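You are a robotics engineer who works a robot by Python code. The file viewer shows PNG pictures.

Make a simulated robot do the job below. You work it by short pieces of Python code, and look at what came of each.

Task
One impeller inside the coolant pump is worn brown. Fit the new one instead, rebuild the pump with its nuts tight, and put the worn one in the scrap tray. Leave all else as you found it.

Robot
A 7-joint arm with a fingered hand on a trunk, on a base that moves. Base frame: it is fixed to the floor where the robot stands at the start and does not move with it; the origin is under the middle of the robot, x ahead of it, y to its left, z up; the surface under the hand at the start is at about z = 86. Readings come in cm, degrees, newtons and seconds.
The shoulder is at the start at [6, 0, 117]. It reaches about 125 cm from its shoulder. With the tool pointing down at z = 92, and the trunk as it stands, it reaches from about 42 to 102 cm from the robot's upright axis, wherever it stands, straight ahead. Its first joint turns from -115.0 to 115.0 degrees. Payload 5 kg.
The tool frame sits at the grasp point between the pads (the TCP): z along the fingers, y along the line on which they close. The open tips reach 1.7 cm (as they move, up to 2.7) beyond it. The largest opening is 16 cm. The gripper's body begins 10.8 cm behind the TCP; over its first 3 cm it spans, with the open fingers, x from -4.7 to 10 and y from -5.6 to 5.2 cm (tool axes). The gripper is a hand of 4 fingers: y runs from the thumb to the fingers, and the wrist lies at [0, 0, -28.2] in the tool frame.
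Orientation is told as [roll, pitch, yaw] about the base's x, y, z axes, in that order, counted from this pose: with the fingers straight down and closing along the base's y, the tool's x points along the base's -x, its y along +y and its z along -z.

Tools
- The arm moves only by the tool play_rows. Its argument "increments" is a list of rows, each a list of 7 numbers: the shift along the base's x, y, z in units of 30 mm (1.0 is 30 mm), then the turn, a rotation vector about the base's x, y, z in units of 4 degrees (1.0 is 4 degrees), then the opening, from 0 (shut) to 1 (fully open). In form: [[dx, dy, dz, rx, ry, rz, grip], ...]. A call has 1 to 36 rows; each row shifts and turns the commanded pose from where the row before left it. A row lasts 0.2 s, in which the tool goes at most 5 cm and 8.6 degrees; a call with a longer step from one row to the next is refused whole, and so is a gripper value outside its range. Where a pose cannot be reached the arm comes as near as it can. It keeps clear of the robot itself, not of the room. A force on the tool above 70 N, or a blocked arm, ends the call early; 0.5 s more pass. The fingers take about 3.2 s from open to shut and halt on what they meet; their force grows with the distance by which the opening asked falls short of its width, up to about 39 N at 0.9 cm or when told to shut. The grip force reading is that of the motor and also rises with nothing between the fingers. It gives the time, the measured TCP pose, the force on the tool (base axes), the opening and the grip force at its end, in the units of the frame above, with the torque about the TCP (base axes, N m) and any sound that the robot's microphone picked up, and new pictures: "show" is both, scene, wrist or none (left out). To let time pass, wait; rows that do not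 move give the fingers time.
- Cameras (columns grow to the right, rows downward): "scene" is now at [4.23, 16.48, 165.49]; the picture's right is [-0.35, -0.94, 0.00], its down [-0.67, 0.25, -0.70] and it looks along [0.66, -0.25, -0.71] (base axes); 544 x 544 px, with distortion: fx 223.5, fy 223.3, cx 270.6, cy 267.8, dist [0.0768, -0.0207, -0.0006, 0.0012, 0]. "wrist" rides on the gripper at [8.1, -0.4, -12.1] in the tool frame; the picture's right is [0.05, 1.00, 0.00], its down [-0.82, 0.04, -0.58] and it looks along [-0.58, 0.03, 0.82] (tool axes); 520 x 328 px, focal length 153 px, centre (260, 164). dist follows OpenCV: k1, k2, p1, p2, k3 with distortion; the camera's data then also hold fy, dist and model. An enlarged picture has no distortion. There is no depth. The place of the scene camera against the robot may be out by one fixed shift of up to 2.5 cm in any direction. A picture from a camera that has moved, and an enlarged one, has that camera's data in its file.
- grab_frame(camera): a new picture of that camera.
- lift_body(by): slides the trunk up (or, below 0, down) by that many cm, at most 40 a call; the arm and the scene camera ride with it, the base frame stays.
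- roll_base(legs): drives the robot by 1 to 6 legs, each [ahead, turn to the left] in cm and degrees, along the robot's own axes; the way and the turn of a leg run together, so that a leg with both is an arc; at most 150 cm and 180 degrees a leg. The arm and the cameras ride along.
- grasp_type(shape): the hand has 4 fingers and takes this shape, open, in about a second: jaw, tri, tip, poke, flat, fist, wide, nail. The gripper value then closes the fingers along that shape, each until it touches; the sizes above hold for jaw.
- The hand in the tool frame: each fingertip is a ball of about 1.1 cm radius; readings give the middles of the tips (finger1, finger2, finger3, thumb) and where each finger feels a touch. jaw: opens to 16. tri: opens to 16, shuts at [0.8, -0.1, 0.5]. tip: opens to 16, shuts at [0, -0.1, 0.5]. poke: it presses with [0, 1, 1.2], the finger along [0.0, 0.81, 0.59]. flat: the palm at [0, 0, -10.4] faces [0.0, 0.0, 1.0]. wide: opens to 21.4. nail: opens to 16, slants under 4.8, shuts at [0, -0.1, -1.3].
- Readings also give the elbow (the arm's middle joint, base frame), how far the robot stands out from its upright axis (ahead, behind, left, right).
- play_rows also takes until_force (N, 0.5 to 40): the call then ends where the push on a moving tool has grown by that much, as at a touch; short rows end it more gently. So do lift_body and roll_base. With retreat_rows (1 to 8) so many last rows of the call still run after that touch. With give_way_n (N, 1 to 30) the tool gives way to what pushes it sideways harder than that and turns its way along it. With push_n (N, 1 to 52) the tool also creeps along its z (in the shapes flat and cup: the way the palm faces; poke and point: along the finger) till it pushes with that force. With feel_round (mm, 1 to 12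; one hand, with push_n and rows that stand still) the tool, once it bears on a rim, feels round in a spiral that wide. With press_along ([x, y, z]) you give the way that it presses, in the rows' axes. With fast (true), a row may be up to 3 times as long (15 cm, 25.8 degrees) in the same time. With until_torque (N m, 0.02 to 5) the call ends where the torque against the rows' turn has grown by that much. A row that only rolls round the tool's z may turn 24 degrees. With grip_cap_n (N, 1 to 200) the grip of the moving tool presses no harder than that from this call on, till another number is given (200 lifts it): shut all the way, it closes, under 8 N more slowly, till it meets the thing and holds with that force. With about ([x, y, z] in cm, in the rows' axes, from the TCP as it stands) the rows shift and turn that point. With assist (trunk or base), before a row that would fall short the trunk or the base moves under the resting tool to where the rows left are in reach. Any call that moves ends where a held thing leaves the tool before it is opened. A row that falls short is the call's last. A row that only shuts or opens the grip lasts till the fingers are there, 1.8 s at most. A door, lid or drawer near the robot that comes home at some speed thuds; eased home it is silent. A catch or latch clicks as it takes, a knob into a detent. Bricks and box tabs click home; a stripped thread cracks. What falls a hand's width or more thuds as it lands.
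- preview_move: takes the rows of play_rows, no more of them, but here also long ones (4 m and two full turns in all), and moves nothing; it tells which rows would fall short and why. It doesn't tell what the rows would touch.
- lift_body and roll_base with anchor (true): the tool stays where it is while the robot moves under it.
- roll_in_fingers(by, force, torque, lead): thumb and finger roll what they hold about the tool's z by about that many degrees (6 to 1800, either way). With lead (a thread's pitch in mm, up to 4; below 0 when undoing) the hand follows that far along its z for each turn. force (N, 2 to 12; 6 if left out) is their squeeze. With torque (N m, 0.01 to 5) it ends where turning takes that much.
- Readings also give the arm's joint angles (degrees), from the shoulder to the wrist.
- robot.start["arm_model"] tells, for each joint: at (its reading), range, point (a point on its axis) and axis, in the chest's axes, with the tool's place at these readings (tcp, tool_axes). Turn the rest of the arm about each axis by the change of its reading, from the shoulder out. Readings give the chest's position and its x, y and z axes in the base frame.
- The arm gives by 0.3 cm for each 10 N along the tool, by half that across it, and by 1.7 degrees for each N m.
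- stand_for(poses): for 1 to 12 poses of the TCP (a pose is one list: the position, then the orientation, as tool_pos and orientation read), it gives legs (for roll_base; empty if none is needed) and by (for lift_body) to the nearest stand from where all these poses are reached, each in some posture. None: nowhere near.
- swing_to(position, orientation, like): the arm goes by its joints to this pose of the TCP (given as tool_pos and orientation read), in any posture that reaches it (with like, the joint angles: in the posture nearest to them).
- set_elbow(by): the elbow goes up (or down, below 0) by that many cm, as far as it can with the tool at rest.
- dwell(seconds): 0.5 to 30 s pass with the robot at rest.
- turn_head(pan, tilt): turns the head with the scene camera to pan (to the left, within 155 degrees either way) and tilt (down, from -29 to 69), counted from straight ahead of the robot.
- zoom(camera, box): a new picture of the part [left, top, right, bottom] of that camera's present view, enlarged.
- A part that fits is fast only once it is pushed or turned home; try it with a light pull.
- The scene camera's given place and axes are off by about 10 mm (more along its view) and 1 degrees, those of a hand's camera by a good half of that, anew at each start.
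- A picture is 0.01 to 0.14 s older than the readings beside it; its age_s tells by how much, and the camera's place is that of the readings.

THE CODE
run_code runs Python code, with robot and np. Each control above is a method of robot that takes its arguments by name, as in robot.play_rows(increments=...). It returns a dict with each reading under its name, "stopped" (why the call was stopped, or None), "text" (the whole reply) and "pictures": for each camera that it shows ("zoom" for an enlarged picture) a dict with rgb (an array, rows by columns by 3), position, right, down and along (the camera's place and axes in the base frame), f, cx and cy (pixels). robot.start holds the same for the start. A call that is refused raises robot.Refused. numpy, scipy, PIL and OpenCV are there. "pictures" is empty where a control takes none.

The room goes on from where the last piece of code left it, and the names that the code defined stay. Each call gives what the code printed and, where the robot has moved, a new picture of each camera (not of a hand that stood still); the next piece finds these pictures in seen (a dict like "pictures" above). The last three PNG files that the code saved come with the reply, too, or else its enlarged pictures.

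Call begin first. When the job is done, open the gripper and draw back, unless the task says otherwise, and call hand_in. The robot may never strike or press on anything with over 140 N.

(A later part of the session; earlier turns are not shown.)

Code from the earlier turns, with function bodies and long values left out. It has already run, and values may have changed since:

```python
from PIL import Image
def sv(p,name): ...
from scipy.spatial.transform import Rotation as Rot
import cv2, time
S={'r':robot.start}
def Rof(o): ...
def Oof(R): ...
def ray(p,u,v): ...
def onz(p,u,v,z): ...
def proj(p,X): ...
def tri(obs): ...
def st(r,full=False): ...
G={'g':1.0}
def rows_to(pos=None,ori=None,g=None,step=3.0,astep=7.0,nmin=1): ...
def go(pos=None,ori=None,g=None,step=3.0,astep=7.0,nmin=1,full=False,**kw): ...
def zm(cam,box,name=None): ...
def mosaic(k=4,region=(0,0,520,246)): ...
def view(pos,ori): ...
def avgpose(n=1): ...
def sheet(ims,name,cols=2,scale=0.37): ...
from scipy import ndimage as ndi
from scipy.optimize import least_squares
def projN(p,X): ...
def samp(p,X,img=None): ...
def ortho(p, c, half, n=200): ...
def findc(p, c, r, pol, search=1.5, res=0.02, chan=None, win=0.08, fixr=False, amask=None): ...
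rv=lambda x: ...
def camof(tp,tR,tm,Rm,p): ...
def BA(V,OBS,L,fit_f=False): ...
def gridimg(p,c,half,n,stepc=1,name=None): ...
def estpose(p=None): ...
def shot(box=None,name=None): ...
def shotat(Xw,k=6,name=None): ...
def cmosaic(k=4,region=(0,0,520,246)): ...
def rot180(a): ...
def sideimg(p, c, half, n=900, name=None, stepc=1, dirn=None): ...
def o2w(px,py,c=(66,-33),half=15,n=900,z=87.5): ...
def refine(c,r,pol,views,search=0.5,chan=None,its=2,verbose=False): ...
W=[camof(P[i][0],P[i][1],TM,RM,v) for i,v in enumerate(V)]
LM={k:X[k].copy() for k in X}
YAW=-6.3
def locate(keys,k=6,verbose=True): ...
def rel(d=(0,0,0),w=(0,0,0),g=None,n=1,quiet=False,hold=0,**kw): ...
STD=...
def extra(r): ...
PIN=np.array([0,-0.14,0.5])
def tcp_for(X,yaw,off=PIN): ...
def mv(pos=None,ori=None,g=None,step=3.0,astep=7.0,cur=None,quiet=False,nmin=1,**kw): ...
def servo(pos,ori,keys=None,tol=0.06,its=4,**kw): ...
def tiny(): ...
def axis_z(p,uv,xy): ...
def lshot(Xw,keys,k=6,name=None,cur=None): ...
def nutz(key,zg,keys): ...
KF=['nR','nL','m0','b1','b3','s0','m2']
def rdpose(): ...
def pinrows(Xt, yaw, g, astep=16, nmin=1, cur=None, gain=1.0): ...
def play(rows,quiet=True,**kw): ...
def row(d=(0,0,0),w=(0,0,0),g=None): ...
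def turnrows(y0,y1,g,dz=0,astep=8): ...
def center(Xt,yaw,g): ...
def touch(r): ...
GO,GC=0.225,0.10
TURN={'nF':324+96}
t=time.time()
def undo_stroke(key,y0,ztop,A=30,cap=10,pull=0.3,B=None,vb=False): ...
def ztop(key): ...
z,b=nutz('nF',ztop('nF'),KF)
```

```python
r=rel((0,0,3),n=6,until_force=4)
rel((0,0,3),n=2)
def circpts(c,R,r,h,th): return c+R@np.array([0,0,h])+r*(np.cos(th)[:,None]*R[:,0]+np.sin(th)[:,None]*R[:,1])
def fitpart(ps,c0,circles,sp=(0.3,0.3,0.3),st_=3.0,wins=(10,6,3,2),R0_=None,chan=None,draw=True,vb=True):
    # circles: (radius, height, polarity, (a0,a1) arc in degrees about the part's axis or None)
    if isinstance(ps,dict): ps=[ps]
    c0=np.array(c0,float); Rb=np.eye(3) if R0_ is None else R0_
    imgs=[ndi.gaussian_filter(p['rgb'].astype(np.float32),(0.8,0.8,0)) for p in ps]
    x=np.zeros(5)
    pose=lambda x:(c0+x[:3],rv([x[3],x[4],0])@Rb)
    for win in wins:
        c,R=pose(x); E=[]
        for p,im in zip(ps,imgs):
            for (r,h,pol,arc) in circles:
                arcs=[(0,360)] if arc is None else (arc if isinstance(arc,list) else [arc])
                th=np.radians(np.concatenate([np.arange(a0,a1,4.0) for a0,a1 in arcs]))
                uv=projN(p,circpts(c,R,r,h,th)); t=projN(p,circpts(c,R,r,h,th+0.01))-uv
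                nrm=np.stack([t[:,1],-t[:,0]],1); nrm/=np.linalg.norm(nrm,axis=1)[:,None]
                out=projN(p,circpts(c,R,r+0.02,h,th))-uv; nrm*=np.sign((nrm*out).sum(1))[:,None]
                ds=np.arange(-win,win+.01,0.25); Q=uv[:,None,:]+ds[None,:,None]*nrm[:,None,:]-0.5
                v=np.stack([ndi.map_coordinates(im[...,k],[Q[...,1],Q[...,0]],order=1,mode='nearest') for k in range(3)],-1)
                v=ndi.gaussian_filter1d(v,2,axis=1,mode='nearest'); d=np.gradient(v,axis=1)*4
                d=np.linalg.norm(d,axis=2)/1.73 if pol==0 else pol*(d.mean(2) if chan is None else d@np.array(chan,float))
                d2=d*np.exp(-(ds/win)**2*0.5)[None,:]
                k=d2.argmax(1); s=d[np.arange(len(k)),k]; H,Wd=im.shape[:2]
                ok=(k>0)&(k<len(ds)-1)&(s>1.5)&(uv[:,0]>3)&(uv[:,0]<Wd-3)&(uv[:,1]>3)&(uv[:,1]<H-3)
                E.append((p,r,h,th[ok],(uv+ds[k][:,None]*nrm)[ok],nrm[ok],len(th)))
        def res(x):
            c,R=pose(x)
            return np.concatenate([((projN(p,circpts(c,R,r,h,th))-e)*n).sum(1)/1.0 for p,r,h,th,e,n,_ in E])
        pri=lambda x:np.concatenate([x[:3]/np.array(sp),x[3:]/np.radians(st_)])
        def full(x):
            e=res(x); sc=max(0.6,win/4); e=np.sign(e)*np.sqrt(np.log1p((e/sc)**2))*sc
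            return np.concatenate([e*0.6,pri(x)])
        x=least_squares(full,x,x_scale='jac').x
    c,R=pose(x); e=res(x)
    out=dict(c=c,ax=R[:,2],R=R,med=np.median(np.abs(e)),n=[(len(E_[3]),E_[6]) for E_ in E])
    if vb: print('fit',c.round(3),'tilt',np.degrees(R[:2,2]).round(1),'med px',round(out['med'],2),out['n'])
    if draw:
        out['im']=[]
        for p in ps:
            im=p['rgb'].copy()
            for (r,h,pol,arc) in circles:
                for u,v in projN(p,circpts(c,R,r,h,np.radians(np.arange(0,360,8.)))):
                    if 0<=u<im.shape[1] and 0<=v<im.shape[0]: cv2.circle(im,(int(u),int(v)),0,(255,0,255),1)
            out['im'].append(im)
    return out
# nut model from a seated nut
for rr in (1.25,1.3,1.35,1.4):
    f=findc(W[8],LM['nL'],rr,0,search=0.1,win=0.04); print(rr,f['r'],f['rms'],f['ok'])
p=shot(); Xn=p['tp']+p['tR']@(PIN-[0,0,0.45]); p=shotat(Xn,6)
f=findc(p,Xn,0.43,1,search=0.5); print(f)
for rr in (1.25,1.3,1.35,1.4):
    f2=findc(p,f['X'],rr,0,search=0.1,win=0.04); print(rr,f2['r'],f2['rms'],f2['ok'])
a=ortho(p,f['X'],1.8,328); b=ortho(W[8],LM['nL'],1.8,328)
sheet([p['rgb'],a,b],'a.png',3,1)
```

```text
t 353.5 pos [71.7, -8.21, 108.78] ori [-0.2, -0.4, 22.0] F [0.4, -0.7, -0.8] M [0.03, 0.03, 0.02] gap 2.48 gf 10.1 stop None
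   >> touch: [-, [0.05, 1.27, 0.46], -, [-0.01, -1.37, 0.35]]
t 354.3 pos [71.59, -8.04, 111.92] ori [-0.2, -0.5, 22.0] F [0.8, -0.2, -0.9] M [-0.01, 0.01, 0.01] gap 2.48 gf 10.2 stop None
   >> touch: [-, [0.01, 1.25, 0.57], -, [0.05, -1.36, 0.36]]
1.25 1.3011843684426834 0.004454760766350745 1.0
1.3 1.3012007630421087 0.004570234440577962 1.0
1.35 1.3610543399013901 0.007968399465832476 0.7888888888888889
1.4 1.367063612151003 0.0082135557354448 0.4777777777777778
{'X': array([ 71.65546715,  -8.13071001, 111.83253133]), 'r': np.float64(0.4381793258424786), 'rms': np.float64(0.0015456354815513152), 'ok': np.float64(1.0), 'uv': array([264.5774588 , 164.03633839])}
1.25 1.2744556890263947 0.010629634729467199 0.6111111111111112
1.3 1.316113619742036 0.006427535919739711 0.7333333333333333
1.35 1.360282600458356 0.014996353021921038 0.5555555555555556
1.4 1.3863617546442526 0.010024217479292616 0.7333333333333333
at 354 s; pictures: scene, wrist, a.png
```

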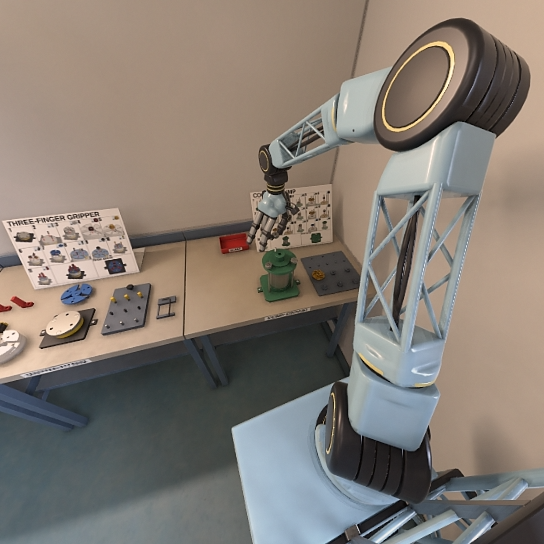

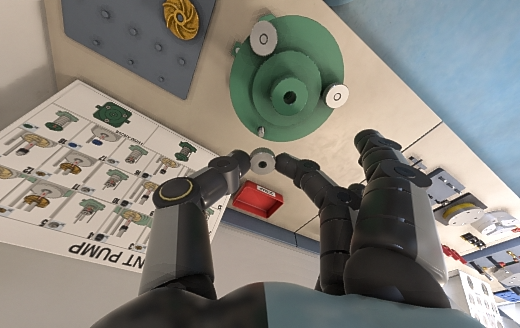

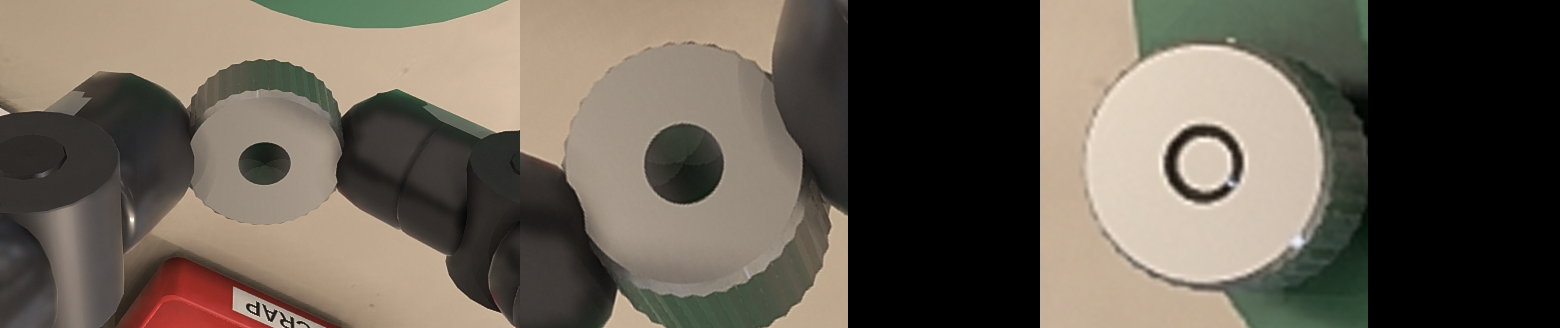

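```python
def camside(p,c):
    d=p['position']-c; return np.degrees(np.arctan2(d[1],d[0]))
def nut_inhand(vb=True):
    p=shot(); Xn=p['tp']+p['tR']@(PIN-[0,0,0.45]); p=shotat(Xn,6); a=camside(p,Xn)
    f=fitpart(p,Xn,[(0.432,0,1,None),(1.3,0,0,[(a-60,a+60)]),(1.385,-0.1,0,[(a+125,a+235)]),(1.385,-1.15,0,[(a-50,a+50)])],sp=(0.15,0.15,0.15),st_=4,wins=(8,5,3,2),vb=False)
    c=p['tR'].T@(f['c']-p['tp']); ax=p['tR'].T@f['ax']
    if vb: print('nut top in tool',c.round(2),'tilt',np.degrees(ax[:2]).round(1),round(f['med'],2))
    return c,ax,f['im'][0]
c,ax,a=nut_inhand()
YB=YAW-15
mv([75,-32,111],[0,0,YB]); 
mv(tcp_for(LM['s2']+[0,0,6],YB),[0,0,YB])
c,ax,b=nut_inhand()
sheet([a,b],'a.png',2,1)
```

```text
nut top in tool [-0.03 -0.06  0.1 ] tilt [1.1 0.9] 0.24
t 356.6 pos [74.96, -32.08, 110.95] ori [0.0, 0.3, -21.5] F [0.6, 0.1, -1.8] M [-0.05, 0.04, -0.04] gap 2.48 gf 10.4 stop None
   >> touch: [-, [-0.02, 1.32, 0.52], -, [0.02, -1.39, 0.38]]
t 358.5 pos [75.23, -41.82, 93.73] ori [0.1, 0.0, -21.3] F [0.5, 0.7, 0.1] M [-0.05, -0.01, 0.0] gap 2.31 gf 9.4 stop None
   >> touch: [-, [-0.03, 1.33, 0.63], -, [-0.03, -1.39, 0.36]]
nut top in tool [-0.04 -0.08  0.15] tilt [ 0.8 -0.3] 0.26
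at 359 s; pictures: scene, wrist, a.png
```

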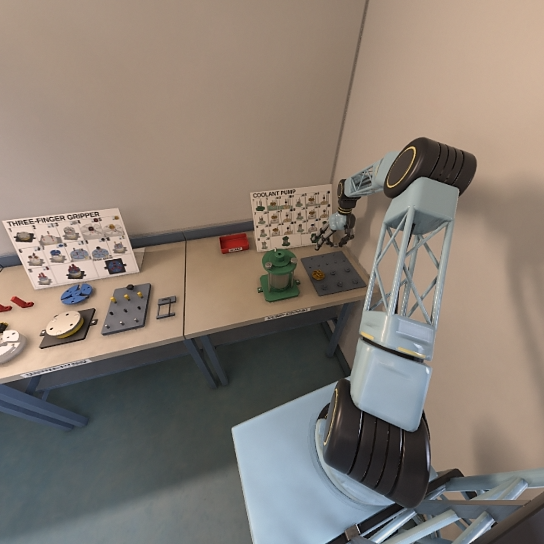

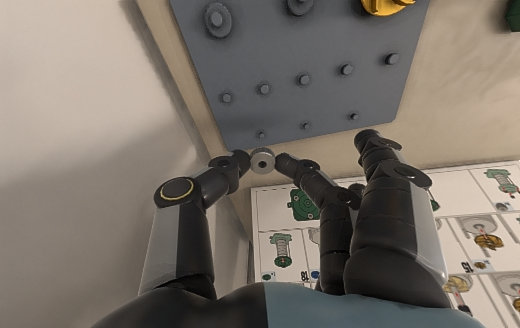

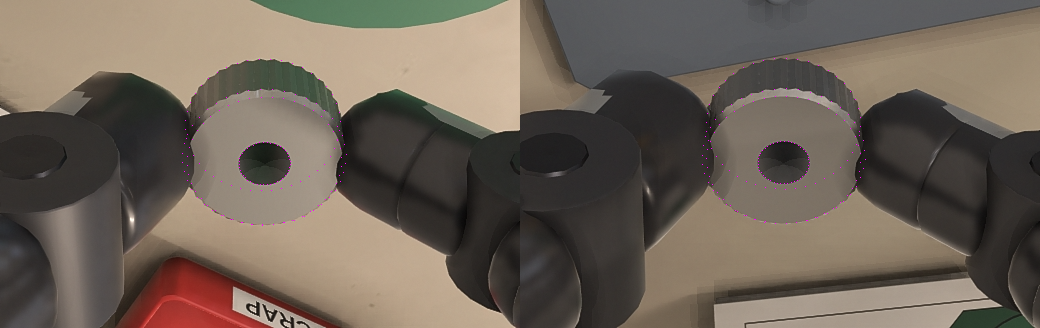

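```python
def partpos(c,cur=None):
    tp,tR=estpose() if cur is None else cur
    return tp+tR@c
def lower(dz,f=3,stepc=0.25,**kw):
    n=int(np.ceil(abs(dz)/stepc)); return rel((0,0,-dz),n=n,until_force=f,**kw)
KB=['m4','m3','m2','s1','b2','b1']
T=tcp_for([*LM['s2'][:2],89.45],YB,c)
mv(T+[0,0,0.5],[0,0,YB],step=1.0,until_force=4)
cur=servo(T,[0,0,YB],KB,tol=0.05,its=6)
r=lower(1.15)
cur=locate(KB); print('nut top',partpos(c,cur).round(2))
c2,ax,b=nut_inhand(); Image.fromarray(b).save('a.png')
```

```text
t 360.4 pos [75.08, -41.7, 90.12] ori [0.0, 0.0, -21.3] F [-0.6, 0.9, -0.5] M [-0.03, -0.02, 0.03] gap 2.31 gf 9.8 stop None
   >> touch: [-, [0.03, 1.28, 0.59], -, [0.0, -1.38, 0.42]]
   >> touch: [-, [0.01, 1.38, 0.59], -, [-0.03, -1.44, 0.42]]
   >> touch: [-, [0.0, 1.29, 0.55], -, [0.02, -1.4, 0.4]]
   >> touch: [-, [0.05, 1.3, 0.59], -, [-0.02, -1.38, 0.37]]
   >> touch: [-, [0.0, 1.25, 0.58], -, [-0.02, -1.5, 0.39]]
   >> touch: [-, [-0.04, 1.26, 0.56], -, [-0.08, -1.32, 0.38]]
servo 5 err [-0.1  -0.12 -0.01] [-0.32 -0.06 -0.21] F [-0.3, -0.2, -0.8]
t 365.1 pos [74.98, -41.68, 88.76] ori [0.3, 0.2, -21.1] F [0.0, 0.1, -0.4] M [-0.02, 0.01, 0.0] gap 2.33 gf 10.4 stop stopped in row 5: the force on the tool changed by as much as was asked; the commanded pose now lies on the row's line, as far along as the tool got
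   >> touch: [-, [-0.02, 1.3, 0.56], -, [-0.03, -1.46, 0.47]]
   >> stopped in row 5: the force on the tool changed by as much as was asked; the commanded pose now lies on the row's line, as far along as the tool got
loc [ 75.11  -41.651  88.841] [  0.29   0.17 -21.13] corr [0.09 0.05 0.06] ['m4', 'm3', 'm2', 's1', 'b2'] res 2.0
nut top [ 75.12 -41.74  88.69]
nut top in tool [-0.03 -0.08  0.13] tilt [ 0.9 -0.3] 0.25
at 365 s; pictures: scene, wrist, a.png
```

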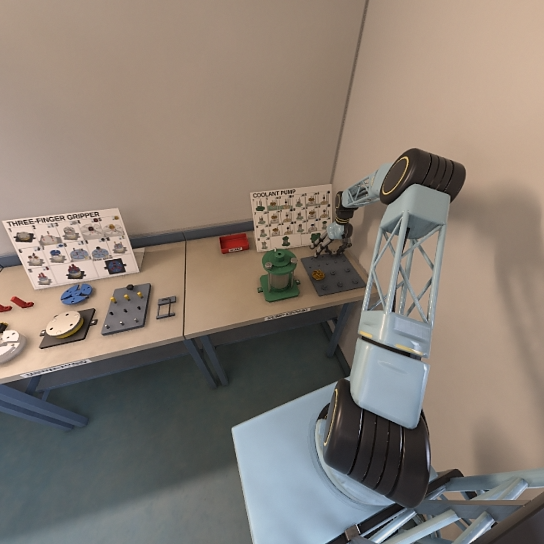

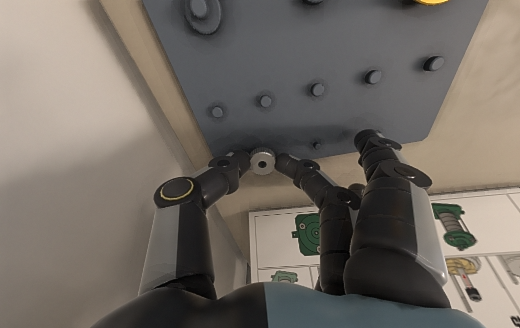

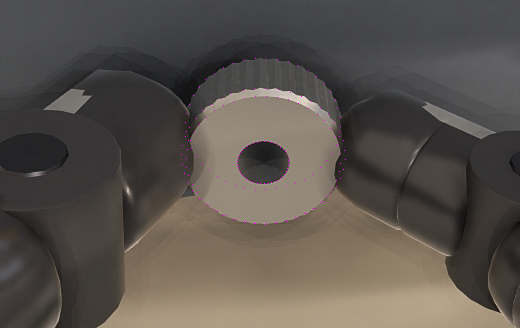

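```python
def extra(r):
    for l in r['text'].split('\n'):
        if not l.startswith(STD+('touch','stopped in row','mean force')): print('   >>',l)
def st(r,full=False):
    S['r']=r; s=r['stopped']
    print('pos',r['tool_pos'],'ori',r['orientation'],'F',r.get('mean force',r['wrist_force']),'M',r['moment'],'gap',r['finger_gap'],'gf',r['grip_force'],('STOP '+s[:60]) if s else '')
    if full: print(r['text'])
    return r
def press(fmax=3.0,stepc=0.08,nmax=10,vb=True):
    for i in range(nmax):
        r=rel((0,0,-stepc),hold=3,quiet=True); F=r['mean force']
        if vb: print('   z',r['tool_pos'],F)
        if F[2]>fmax: break
    return r
r=press(); print(touch(r))
cur=locate(KB); c,ax,b=nut_inhand(); print('nut top',partpos(c,cur).round(2)); tiny()
```

```text
z [74.97, -41.68, 88.77] [-0.02, -0.04, -0.35]
   z [74.98, -41.69, 88.73] [-0.29, 0.11, -0.34]
   z [75.16, -41.7, 88.73] [-0.24, -0.56, -0.39]
   z [75.11, -41.66, 88.68] [-0.55, -1.41, 0.24]
   z [75.05, -41.72, 88.5] [-0.34, -0.86, 0.48]
   z [75.06, -41.73, 88.48] [-0.57, -0.34, 2.96]
   z [75.07, -41.72, 88.48] [-0.85, -1.4, 2.87]
   z [75.04, -41.72, 88.46] [1.01, -1.41, 3.93]
['touch: [-, [0.0, 1.39, 0.57], -, [-0.02, -1.87, 0.94]]']
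loc [ 75.066 -41.672  88.468] [ -0.15   0.03 -21.09] corr [ 0.08 -0.    0.02] ['m4', 'm3', 'm2', 's1'] res 2.6
nut top in tool [-0.01  0.01  0.14] tilt [3.3 1.5] 0.25
nut top [ 75.08 -41.66  88.33]
at 372 s; pictures: scene, wrist, z.png
```

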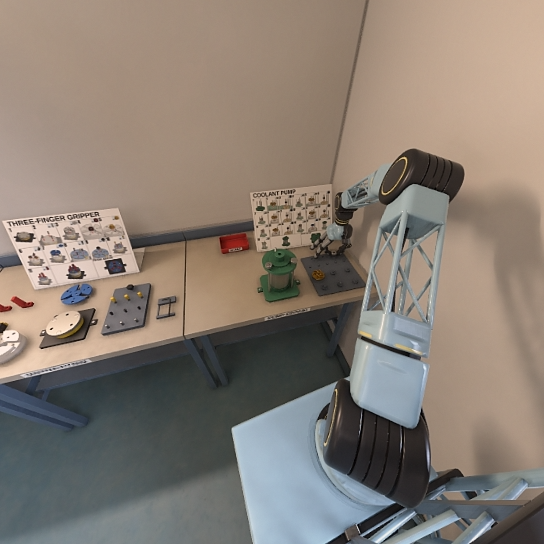

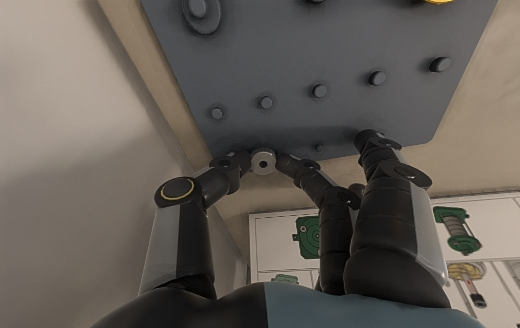

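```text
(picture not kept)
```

```python
rel((0,0,0.1),g=GO,hold=1); rel((0,0,3),n=4); 
a=shotat(LM['s2']+[0,0,1.1],6)
mv([72,-30,112],[0,0,-30]); 
YL=YAW-60
mv(tcp_for([*LM['nL'][:2],109],YL),[0,0,YL],g=0.25)
T=tcp_for([*LM['nL'][:2],104.36],YL-12)
servo(T+[0,0,2.2],[0,0,YL-12],tol=0.1)
mv(T,[0,0,YL-12],step=0.5,until_force=4); center([*LM['nL'][:2],104.36],YL-12,0.25)
b=shotat(LM['nL'],6); print(touch(S['r']))
sheet([a['rgb'],b['rgb']],'a.png',2,1)
```

```text
pos [75.07, -41.71, 88.47] ori [0.0, 0.1, -21.0] F [0.5, -0.3, 3.6] M [0.0, 0.03, -0.01] gap 2.7 gf 0.1 
pos [75.17, -41.87, 91.42] ori [0.1, 0.1, -21.2] F [0.4, 0.4, -0.6] M [0.0, 0.02, 0.02] gap 3.67 gf 0.0 
pos [72.11, -30.09, 111.84] ori [-0.3, 0.1, -29.9] F [-0.3, -0.8, 0.1] M [0.05, 0.04, 0.0] gap 3.7 gf 0.0 
pos [63.33, -1.97, 109.63] ori [0.2, -0.1, -66.4] F [-0.3, 0.1, -0.5] M [0.01, -0.01, -0.01] gap 4.03 gf 0.1 
servo 2 err [ 0.08 -0.02 -0.07] [ 0.04  0.13 -0.1 ] F [0.0, 0.6, 0.7]
pos [63.51, -1.91, 104.86] ori [0.0, -0.1, -78.2] F [-0.4, -0.8, 0.3] M [-0.01, 0.01, 0.02] gap 4.04 gf 0.0 
[]
at 383 s; pictures: scene, wrist, a.png
```

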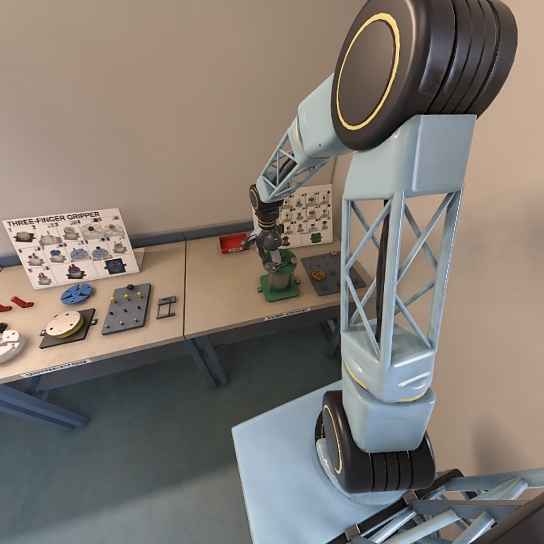

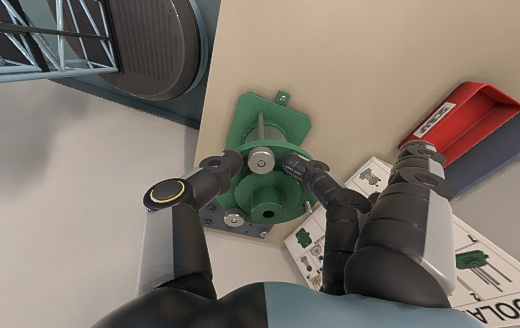

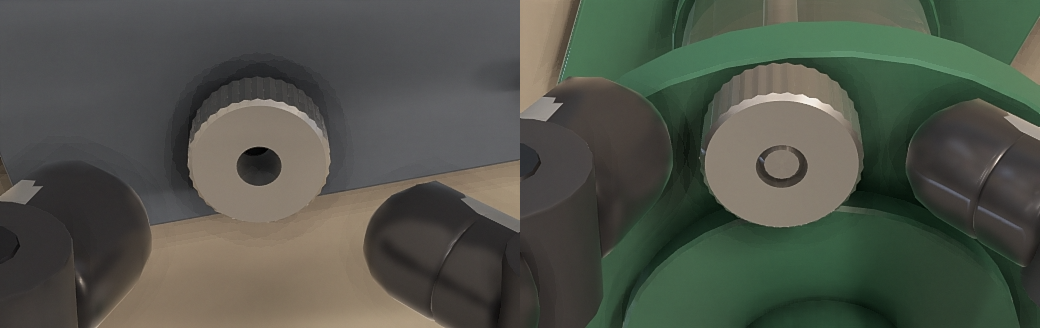

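```python
REF_nL=b
r=play([row(g=0.13),row(g=0.13)],grip_cap_n=20); print(r['fingertips'],r['finger_gap'],r['grip_force'],r['moment'])
y=YL-12
for i in range(12):
    r=play(turnrows(y,y+3,0.13)); y+=3
    print(r['orientation'][2],r['moment'],r['wrist_force'],r['finger_gap'],r['fingertips'][1],r['fingertips'][0])
TURN['nL']=30
b=shotat(LM['nL'],6,'a.png')
```

```text
[[3.05, 10.46, 0.02], [-0.02, 2.01, 0.42], [-2.98, 10.39, 0.03], [-0.01, -2.53, 0.36]] 2.55 19.7 [0.01, 0.0, -0.02]
-75.5 [-0.03, -0.02, -0.07] [-0.7, 0.7, 0.2] 2.52 [-0.02, 2.01, 0.42] [3.03, 9.56, 0.42]
-72.5 [0.02, -0.03, 0.0] [0.0, -0.7, -0.4] 2.52 [-0.02, 2.01, 0.42] [2.97, 9.46, 0.35]
-69.3 [0.0, -0.05, -0.06] [-1.0, -0.1, 1.1] 2.52 [-0.02, 2.01, 0.42] [2.97, 9.46, 0.35]
-66.4 [0.04, -0.03, 0.01] [-0.6, -0.7, 0.4] 2.53 [-0.02, 2.01, 0.42] [2.97, 9.46, 0.35]
-63.6 [0.03, -0.01, 0.0] [-0.5, 0.7, -0.3] 2.53 [-0.02, 2.01, 0.42] [2.97, 9.46, 0.35]
-60.5 [0.03, -0.02, -0.02] [-1.1, 0.9, 0.8] 2.53 [-0.02, 2.01, 0.42] [2.97, 9.46, 0.35]
-57.6 [0.04, -0.01, -0.01] [-0.3, -0.4, -0.1] 2.53 [-0.02, 2.01, 0.42] [2.97, 9.46, 0.35]
-54.5 [0.08, -0.05, -0.02] [-1.2, 0.7, -0.6] 2.53 [-0.02, 2.01, 0.42] [2.97, 9.46, 0.35]
-51.5 [0.04, -0.03, -0.02] [-0.6, 0.5, -0.6] 2.53 [-0.02, 2.01, 0.42] [2.97, 9.46, 0.35]
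-48.5 [0.03, -0.05, -0.04] [-1.2, -0.4, -0.3] 2.53 [-0.02, 2.01, 0.42] [2.97, 9.46, 0.35]
-45.4 [0.02, -0.04, -0.02] [-0.9, 1.0, 0.0] 2.53 [-0.02, 2.01, 0.42] [2.97, 9.46, 0.35]
-42.5 [0.04, -0.05, -0.06] [0.2, -0.3, -0.7] 2.52 [-0.02, 2.01, 0.42] [3.05, 9.5, 0.51]
at 392 s; pictures: scene, wrist, a.png
```

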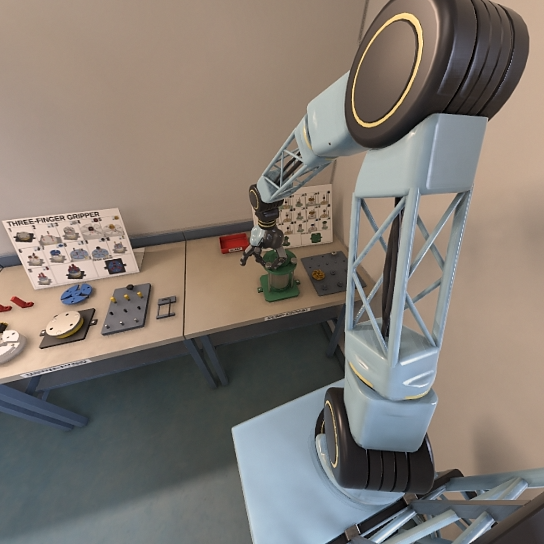

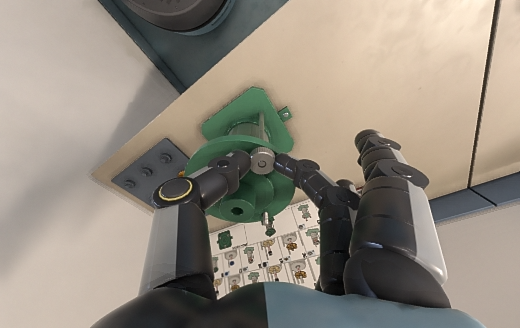

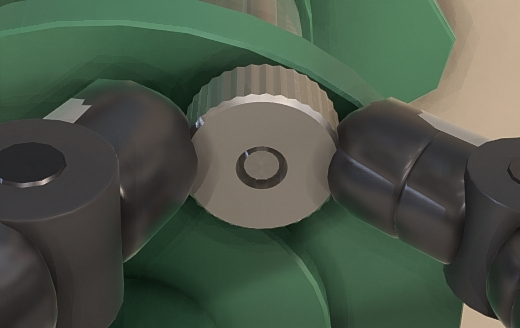

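```python
def undo_stroke(key,y0,ztop,A=28,B=28,cap=10,pull=0.3,test=True):
    Xt=[*LM[key][:2],max(ztop-0.45,104.36)]
    center(Xt,y0-A,GO); r=center(Xt,y0-A,GO); f0=r['wrist_force']; t0=touch(r)
    r=play([row(g=GC)],grip_cap_n=cap); gap=r['finger_gap']
    r=play(turnrows(y0-A,y0+B,GC,0.125*(A+B)/360),until_torque=0.5); f2=r['wrist_force']; m2=r['moment']; s2=r['stopped']
    TURN[key]=TURN.get(key,0)+A+B
    if not test:
        if abs(m2[2])>0.12 or np.abs(f0).max()>3 or np.abs(f2).max()>4.5 or gap<2 or s2: print(TURN[key],f0,f2,m2,gap,s2,t0)
        play([row(g=GO)]); return False
    r=play([row((0,0,pull/2),g=GC)]*2+[row(g=GC)]*3); f3=r['mean force']
    print(TURN[key],'F',f0,f2,'M',m2[2],'gap',gap,'pull',f3[2],s2 or '',t0 or '')
    if f3[2]>-1.8:
        r=play([row((0,0,0.15),g=GC)]*2+[row(g=GC)]*3); f3=r['mean force']; print('   more pull',f3); pull+=0.3
        if f3[2]>-1.5: return True
    play([row((0,0,-pull),g=GC),row(g=GO)])
    return False
play([row(g=GO)])
t=time.time()
while TURN['nL']<1150:
    undo_stroke('nL',YL,ztop('nL'),A=27,B=30,test=False)
center([*LM['nL'][:2],ztop('nL')-0.42],YL,GO)
print(time.time()-t,TURN)
z,b=nutz('nL',ztop('nL'),[]); sv(b,'a.png')
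```

```text
429 [-0.1, 0.8, 0.4] [-4.7, 5.8, -0.3] [0.05, -0.03, 0.04] 2.42 stopped in row 5: the torque grew by the amount asked; the commanded pose is now the measured one ['touch: [-, [-0.08, 2.77, 1.83], -, -]']
486 [-2.3, 4.2, -0.6] [-0.4, 1.1, 0.8] [-0.02, 0.01, -0.04] 1.6 stopped in row 4: the held thing left the tool; the commanded pose is now the measured one ['touch: [-, [-0.64, 2.95, 1.8], -, -]']
543 [-1.0, -4.5, 0.2] [-5.7, 0.4, 0.8] [-0.02, 0.03, -0.11] 1.58 stopped in row 8: the torque grew by the amount asked; the commanded pose is now the measured one ['touch: [-, [0.1, 2.62, 1.77], -, -]']
600 [0.1, -0.1, 1.1] [-3.0, 8.2, -0.5] [0.13, 0.05, -0.21] 2.39 stopped in row 4: the torque grew by the amount asked; the commanded pose is now the measured one ['touch: [-, [0.23, 2.63, 1.87], -, -]']
310.9508764743805 {'nF': 1456, 'nL': 1170}
nL top z 105.279 side err 0.051 r 0.439 tp [ 63.58  -2.08 105.18]
at 546 s; hardest force stop 76 N; pictures: scene, wrist, a.png
```

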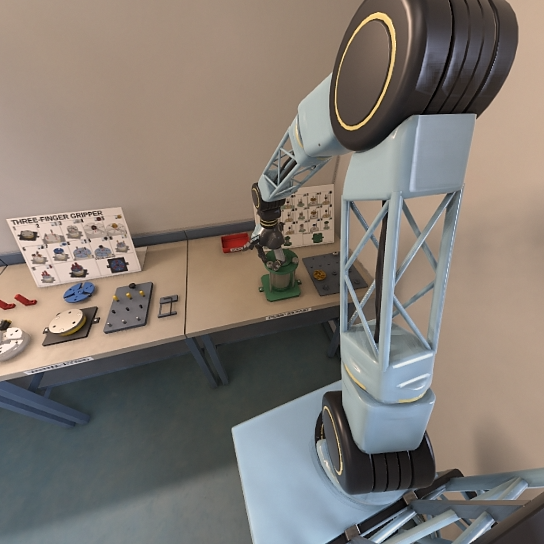

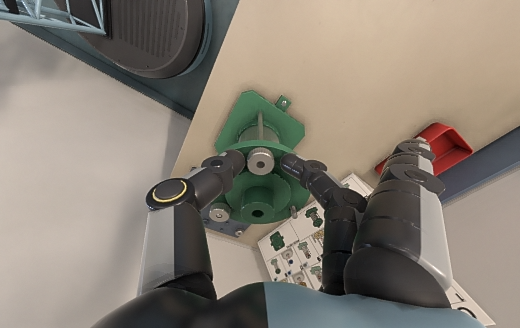

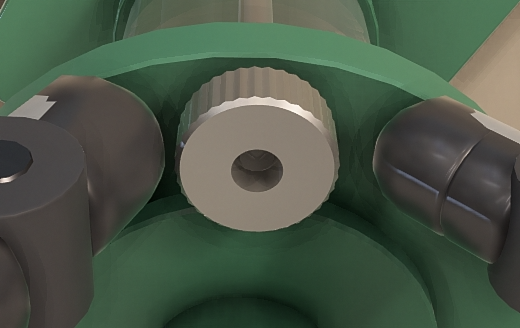

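```python
print(S['r']['text'])
LOG=[]
class Halt(Exception): pass
def play(rows,quiet=True,ok=False,**kw):
    r=robot.play_rows(increments=[[float(x) for x in w] for w in rows],**kw); S['r']=r; G['g']=rows[-1][6]
    LOG.append((rows,kw,{k:v for k,v in r.items() if k!='pictures'}))
    if not quiet: st(r); extra(r)
    if r['stopped'] and not ok:
        print(r['text']); raise Halt(r['stopped'])
    return r
rel((0,0,6),n=4,until_force=8)
mv([66,-10,114],[0,0,YAW])
cur=locate(['b1','b2','b3','b4','m0','m2','s0'])
ims=[]
for k,r_,pol in [('nR',0.43,1),('nL',0.43,1),('hole',0.7,1),('bolt',0.474,-1)]:
    c=LM[k].copy()
    if k=='nL': c[2]=105.1
    p=lshot(c,None,cur=cur); f=findc(p,c,r_,pol,search=0.6,chan=[1,0,0] if k=='bolt' else None); print(k,(f['X']-LM[k]).round(2),round(f['r'],3)); ims.append(p['rgb'])
sheet(ims,'a.png',2,1)
```

```text
clock: 546.0
tool_pos: [63.57, -2.1, 105.18]
orientation: [0.3, 0.2, -66.6]
wrist_force: [0.2, 0.4, 0.1]
moment: [0.02, -0.02, 0.02]
finger_gap: 3.58
grip_force: 0.1
shape: tip
fingertips: [[3.01, 12.23, -1.41], [-0.01, 2.72, 0.6], [-2.97, 12.43, -1.47], [0.02, -3.06, 0.38]]
joint angles: [15.0, 20.9, 15.0, 113.8, -7.0, 45.9, -19.3]
elbow: [27.26, -4.34, 162.23]
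joints allow a turn about the tool's z of: [250.0, -200.0]
trunk travel left (down, up): [-52.6, 46.4]
robot x, y, heading: [-0.01, 0.26, 0.5]
stands out: [77.9, 31.0, 35.0, 35.0]
chest position: [0.08, 0.1, 116.93]
chest axes: [[1.0, 0.0053, 0.0], [-0.0053, 1.0, -0.0001], [0.0, 0.0001, 1.0]]
head pan, tilt: [-20.6, 45.4]
stops so far: 2, the hardest at 76 N
pos [63.37, -2.13, 111.05] ori [0.3, 0.3, -66.3] F [0.1, 0.2, -0.1] M [0.0, 0.0, -0.02] gap 3.58 gf 0.0 
   >> stops so far: 2, the hardest at 76 N
pos [66.17, -10.0, 114.02] ori [0.0, 0.2, -6.2] F [-0.4, -0.3, -0.5] M [-0.03, 0.02, 0.01] gap 3.58 gf 0.0 
   >> stops so far: 2, the hardest at 76 N
loc [ 66.097  -9.983 113.986] [ 0.06  0.19 -6.2 ] corr [-0.01  0.06 -0.01] ['b1', 'b2', 'b3', 'b4', 'm0', 'm2', 's0'] res 0.4
nR [-0.01 -0.    0.  ] 0.436
nL [-0.02 -0.    0.4 ] 0.435
hole [-0.03 -0.14  0.  ] 0.677
bolt [-0.01 -0.    0.  ] 0.468
at 551 s; pictures: scene, wrist, a.png
```

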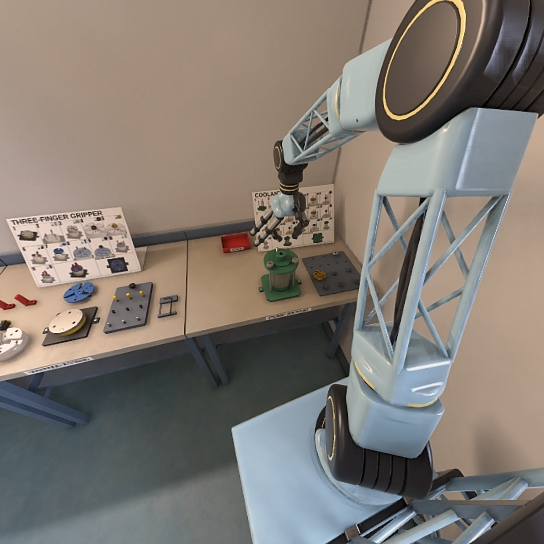

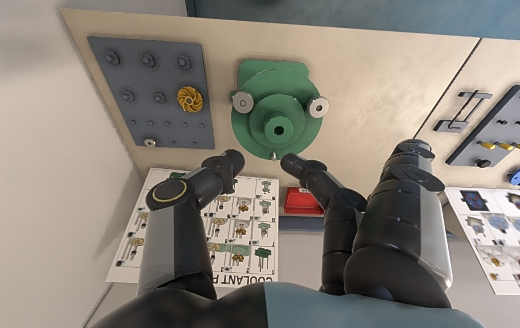

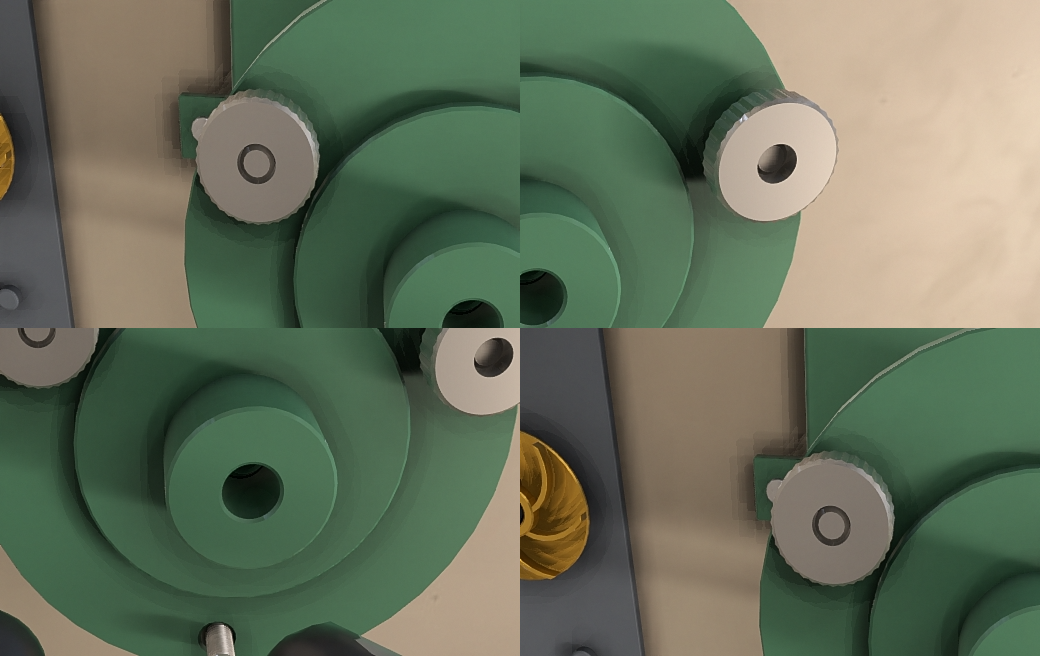

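```python
STD=STD+('stops so far',)
def rel(d=(0,0,0),w=(0,0,0),g=None,n=1,quiet=False,hold=0,**kw):
    if g is None: g=G['g']
    rows=[row(np.array(d,float)/n,np.array(w,float)/n,g)]*n+[row(g=g)]*hold
    r=play(rows,ok=True,**kw)
    if not quiet or r['stopped']: st(r)
    extra(r)
    if r['stopped'] and 'as much as was asked' not in r['stopped'] and 'amount asked' not in r['stopped']: raise Halt(r['stopped'])
    if 'out of reach' in r['text']: raise Halt('reach')
    return r
def mv(pos=None,ori=None,g=None,step=3.0,astep=7.0,cur=None,quiet=True,nmin=1,soft=False,**kw):
    tp,tR=estpose() if cur is None else cur
    d=np.zeros(3) if pos is None else np.array(pos,float)-tp
    w=np.zeros(3) if ori is None else np.degrees(Rot.from_matrix(Rof(ori)@tR.T).as_rotvec())
    n=int(max(nmin,np.ceil(np.linalg.norm(d)/step),np.ceil(np.linalg.norm(w)/astep)))
    assert n<=36
    r=rel(d,w,g,n,quiet=quiet,**kw)
    if r['stopped'] and not soft: raise Halt(r['stopped'])
    return r
def center(Xt,yaw,g,f=8):
    d,w,n=pinrows(Xt,yaw,g,astep=6,cur=estpose())
    return play([row(d/n,w/n,g)]*n,until_force=f)
def opento(g):
    for i in range(3):
        r=play([row(g=g)])
        if abs(r['finger_gap']-16*g)<0.25: break
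    else: print('open: gap',r['finger_gap'])
    return r
def undo_stroke(key,y0,ztop,A=24,B=24,cap=10,pull=0.3,test=True):
    Xt=[*LM[key][:2],max(ztop-0.4,104.45)]
    center(Xt,y0-A,GO); r=center(Xt,y0-A,GO); f0=r['wrist_force']; t0=touch(r)
    r=play([row(g=GC)],grip_cap_n=cap); gap=r['finger_gap']; f1=r['wrist_force']
    if gap<2.0: print(r['text']); raise Halt('gap')
    r=play(turnrows(y0-A,y0+B,GC,0.125*(A+B)/360,astep=6),until_torque=0.5,until_force=12); f2=r['wrist_force']; m2=r['moment']
    TURN[key]=TURN.get(key,0)+A+B
    if not test:
        if abs(m2[2])>0.12 or np.abs(f0).max()>3 or np.abs(f2).max()>4.5 or t0: print(TURN[key],f0,f1,f2,m2,gap,t0)
        opento(GO); return False
    r=play([row((0,0,pull/2),g=GC)]*2+[row(g=GC)]*3); f3=r['mean force']
    print(TURN[key],'F',f0,f2,'M',m2[2],'gap',gap,'pull',f3[2],t0 or '')
    if f3[2]>-1.8:
        r=play([row((0,0,0.15),g=GC)]*2+[row(g=GC)]*3); f3=r['mean force']; print('   more pull',f3); pull+=0.3
        if f3[2]>-1.5: return True
    play([row((0,0,-pull),g=GC)]); opento(GO)
    return False
TURN['nL']=1200
opento(0.25)
mv(tcp_for([*LM['nL'][:2],109],YL),[0,0,YL])
T=tcp_for([*LM['nL'][:2],104.7],YL)
servo(T+[0,0,2.0],[0,0,YL],tol=0.1)
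mv(T,[0,0,YL],step=0.5,until_force=4); opento(GO)
for i in range(9):
    free=undo_stroke('nL',YL,ztop('nL'))
    if free: break
print(free); b=shotat(LM['nL']+[0,0,0.8],6,'a.png')
```

```text
servo 1 err [-0.03  0.03 -0.05] [ 0.19  0.23 -0.11] F [1.0, 0.6, 0.4]
1248 F [-0.4, 0.6, -0.5] [-1.2, -0.6, -0.6] M -0.02 gap 2.4 pull -6.21 
1296 F [0.6, -0.5, -1.0] [-3.8, 0.7, -0.1] M -0.05 gap 2.29 pull -4.29 
1344 F [-1.2, -1.2, -0.6] [-1.3, 0.9, -0.1] M -0.05 gap 2.46 pull -6.14 
1392 F [0.2, -0.9, -0.1] [2.1, -1.7, 0.6] M -0.04 gap 2.34 pull -4.45 
1440 F [0.2, -0.7, 0.4] [-1.7, 0.2, -0.2] M -0.04 gap 2.59 pull -4.31 
1488 F [0.2, 0.0, 0.2] [-4.6, 0.6, 0.8] M -0.01 gap 2.4 pull -4.98 
1536 F [-0.6, 0.4, 0.5] [-0.7, -0.2, -0.4] M 0.02 gap 2.33 pull -0.3 
   more pull [-0.48, 0.02, -0.4]
True
at 623 s; pictures: scene, wrist, a.png
```

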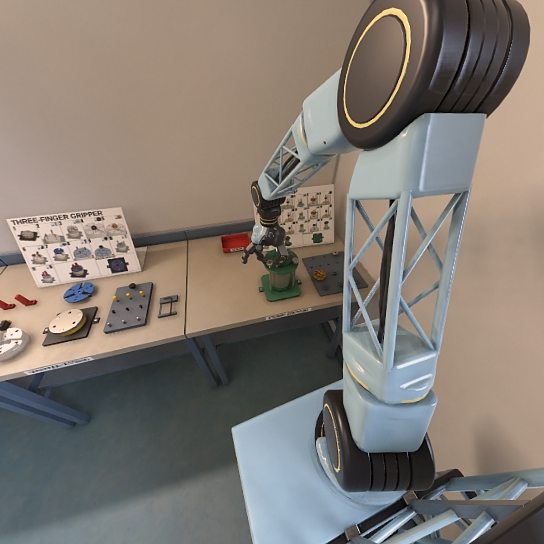

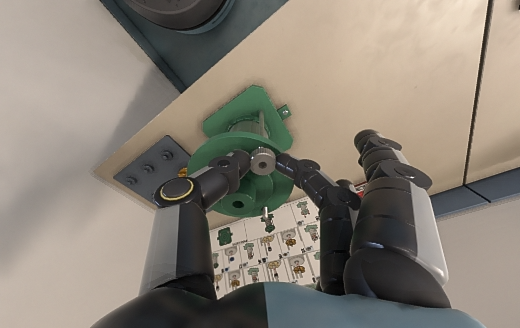

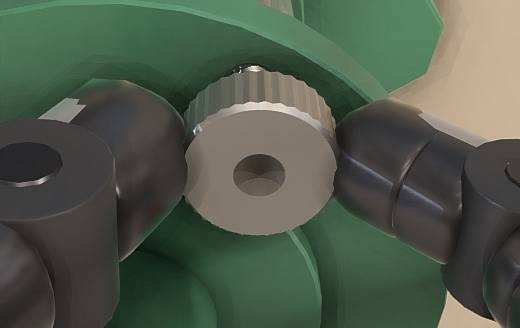

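```python
def park_nut(peg,keys):
    rel((0,0,2.5),n=6,until_force=5,quiet=True); rel((0,0,4),n=2,quiet=True)
    mv([74,-30,111],[0,0,YB])
    mv(tcp_for(LM[peg]+[0,0,6],YB),[0,0,YB])
    c,ax,a=nut_inhand()
    cb=c-1.8*ax   # the nut's underside, in the tool
    T=tcp_for([*LM[peg][:2],87.6],YB,cb)
    mv(T+[0,0,0.5],[0,0,YB],step=1.0,until_force=4)
    cur=servo(T,[0,0,YB],keys,tol=0.07,its=5)
    r=lower(0.85)
    r=press(2.0,nmax=12,vb=False); print(r['tool_pos'],r['mean force'],touch(r))
    cur=locate(keys); c,ax,b=nut_inhand(); top=partpos(c,cur); print('nut top',top.round(2),'peg',LM[peg].round(2))
    return top,a,b
top,a,b=park_nut('s1',['m3','m2','m1','s0','b1'])
if top[2]<88.65:
    rel((0,0,0.1),quiet=True); opento(GO); rel((0,0,3),n=4)
    b=shotat(LM['s1']+[0,-3,1.1],3)['rgb']
sheet([a,b],'a.png',2,1)
```

```text
nut top in tool [-0.09 -0.03  0.1 ] tilt [0.5 0.7] 0.25
servo 1 err [-0.03  0.01  0.07] [-0.   -0.14 -0.34] F [-0.2, -0.3, -1.7]
pos [75.69, -35.79, 88.57] ori [-0.1, 0.2, -20.9] F [0.0, -0.8, -1.1] M [0.01, -0.02, -0.01] gap 2.32 gf 9.6 
[75.57, -35.72, 88.37] [0.1, 0.17, 2.84] ['touch: [-, [0.04, 1.32, 0.58], -, [-0.09, -1.65, 0.81]]']
loc [ 75.675 -35.718  88.463] [ -0.18   0.16 -21.03] corr [0.1  0.06 0.08] ['m3', 'm2', 'm1', 's0'] res 1.8
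nut top in tool [-0.08 -0.02  0.07] tilt [0.7 1.2] 0.24
nut top [ 75.74 -35.76  88.39] peg [ 75.72 -35.82  87.26]
pos [75.56, -35.86, 91.66] ori [0.0, 0.2, -21.1] F [-0.9, 0.2, 0.4] M [0.01, -0.01, -0.01] gap 3.48 gf 0.1
at 641 s; pictures: scene, wrist, a.png
```

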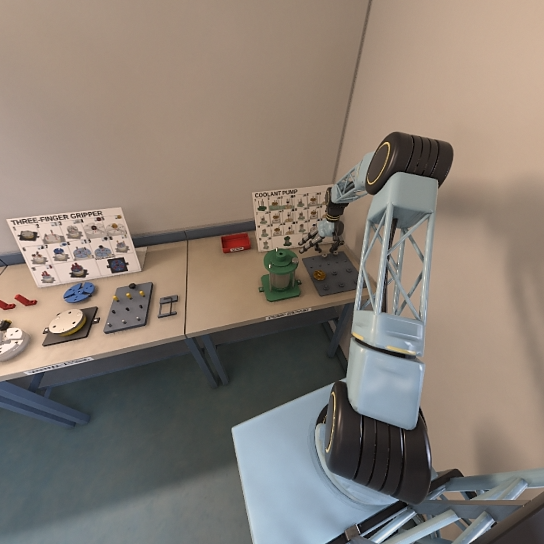

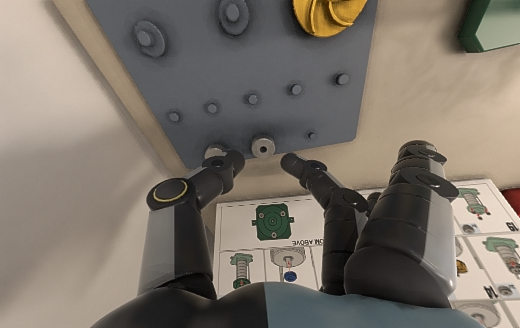

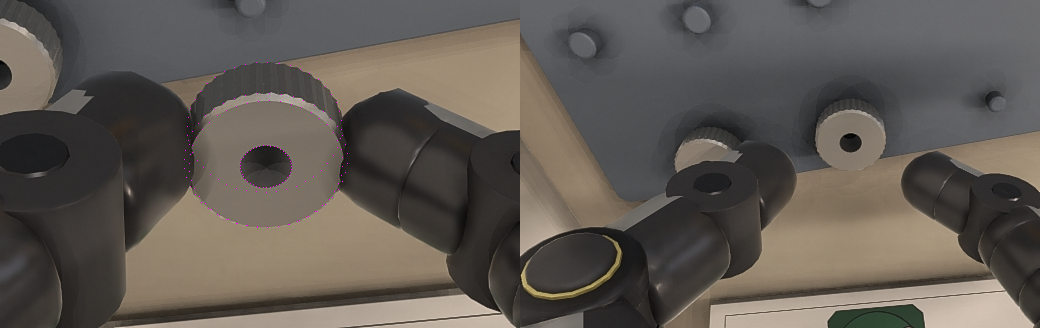

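```python
YR=YAW+60
mv([73,-32,111],[0,0,YB],g=0.25)
mv(tcp_for([*LM['nR'][:2],110],YR),[0,0,YR])
T=tcp_for([*LM['nR'][:2],104.45],YR)
servo(T+[0,0,2.0],[0,0,YR],tol=0.1)
mv(T,[0,0,YR],step=0.5,until_force=4); opento(GO)
REF_nR=shotat(LM['nR'],6)
TURN['nR']=0
t=time.time()
while TURN['nR']<620:
    undo_stroke('nR',YR,ztop('nR'),A=20,B=24,test=False)
print(time.time()-t,TURN)
center([*LM['nR'][:2],104.5],YR,GO)
z,b=nutz('nR',ztop('nR'),['bolt']); sheet([REF_nR['rgb'],b['rgb']],'a.png',2,1)
```

```text
servo 1 err [ 0.01 -0.06  0.06] [-0.25  0.    0.16] F [-0.1, -0.2, 0.4]
352 [0.1, 0.2, -0.3] [0.8, -1.6, 0.3] [3.3, -0.8, 0.5] [0.02, -0.02, -0.03] 2.37 ['touch: [-, -, -, [-0.74, -3.43, 1.87]]']
572 [0.1, -0.6, 1.1] [0.1, -1.9, -0.5] [4.7, 0.2, 0.4] [0.0, 0.02, 0.01] 2.4 []
195.38148069381714 {'nF': 1456, 'nL': 1536, 'nR': 660}
clock: 766.3
tool_pos: [62.13, -12.41, 104.8]
orientation: [0.0, 0.3, 77.4]
wrist_force: [-0.3, -0.2, 1.5]
moment: [0.03, 0.04, 0.03]
finger_gap: 3.62
grip_force: 0.1
shape: tip
fingertips: [[3.01, 12.46, -1.48], [0.05, 2.93, 0.68], [-3.04, 12.42, -1.54], [0.02, -3.04, 0.3]]
touch: [-, [-0.52, 2.74, 1.87], -, -]
joint angles: [44.9, 25.3, 39.5, 114.0, -21.8, 48.2, -160.3]
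elbow: [25.06, -15.04, 160.9]
joints allow a turn about the tool's z of: [360.0, -50.0]
trunk travel left (down, up): [-52.6, 46.4]
robot x, y, heading: [-0.01, 0.26, 0.5]
stands out: [70.5, 31.0, 35.0, 35.0]
chest position: [-0.06, -0.03, 117.1]
chest axes: [[1.0, 0.0053, 0.0], [-0.0053, 1.0, 0.0001], [0.0, -0.0001, 1.0]]
head pan, tilt: [-20.6, 45.4]
stops so far: 2, the hardest at 76 N
stopped in row 2: the held thing left the tool; the commanded pose is now the measured one
Traceback (most recent call last):
  File "code38", line 14, in <module>
    center([*LM['nR'][:2],104.5],YR,GO)
    ~~~~~~^^^^^^^^^^^^^^^^^^^^^^^^^^^^^
  File "code36", line 23, in center
    return play([row(d/n,w/n,g)]*n,until_force=f)
  File "code35", line 10, in play
    print(r['text']); raise Halt(r['stopped'])
                      ^^^^^^^^^^^^^^^^^^^^^^^^
Halt: stopped in row 2: the held thing left the tool; the commanded pose is now the measured one
at 766 s; pictures: scene, wrist, 1179_zoom.png
```

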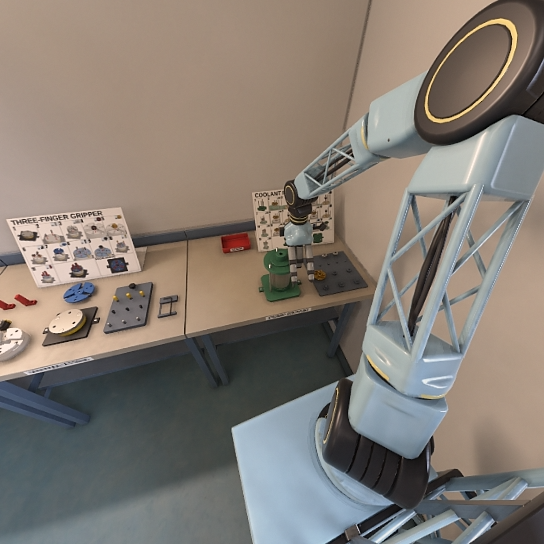

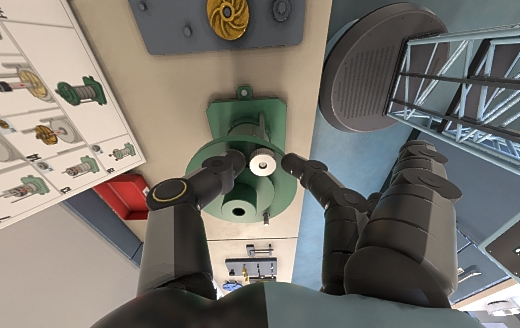

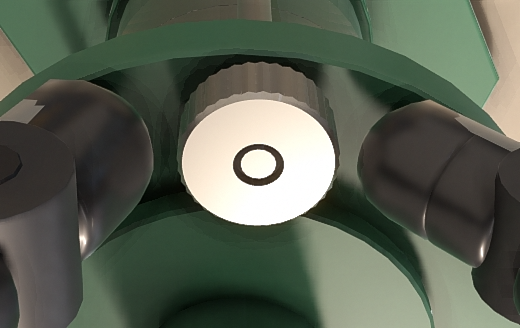

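```python
rel((0,0,0.2))
def undo_all(key,y0,A,B,upto,tmax=330):
    t=time.time()
    while TURN[key]<upto and time.time()-t<tmax:
        if undo_stroke(key,y0,ztop(key)+0.08,A=A,B=B,test=TURN[key]>1250): return True
    return False
free=undo_all('nR',YR,24,26,1800); print(free,TURN)
b=shotat(LM['nR']+[0,0,0.6],6,'a.png')
```

```text
pos [62.16, -12.4, 104.86] ori [0.0, 0.3, 77.4] F [-0.1, -0.2, 0.8] M [0.03, -0.03, 0.02] gap 3.62 gf 0.1 
1310 F [0.7, -0.2, 0.4] [-0.5, 3.6, 0.9] M -0.01 gap 2.25 pull -3.61 
1360 F [-0.1, 1.2, 0.1] [0.8, 1.0, 1.0] M -0.01 gap 2.33 pull -5.73 
1410 F [0.1, 0.5, 0.2] [3.0, -2.1, -0.5] M -0.04 gap 2.39 pull -6.11 
1460 F [0.0, 0.7, 0.1] [3.2, -2.2, 0.4] M -0.02 gap 2.41 pull -5.01 
1510 F [0.1, 1.0, 0.3] [-0.5, 1.1, -0.6] M 0.05 gap 2.38 pull -0.71 
   more pull [0.78, 0.27, -0.34]
True {'nF': 1456, 'nL': 1536, 'nR': 1510}
at 912 s; pictures: scene, wrist, a.png
```

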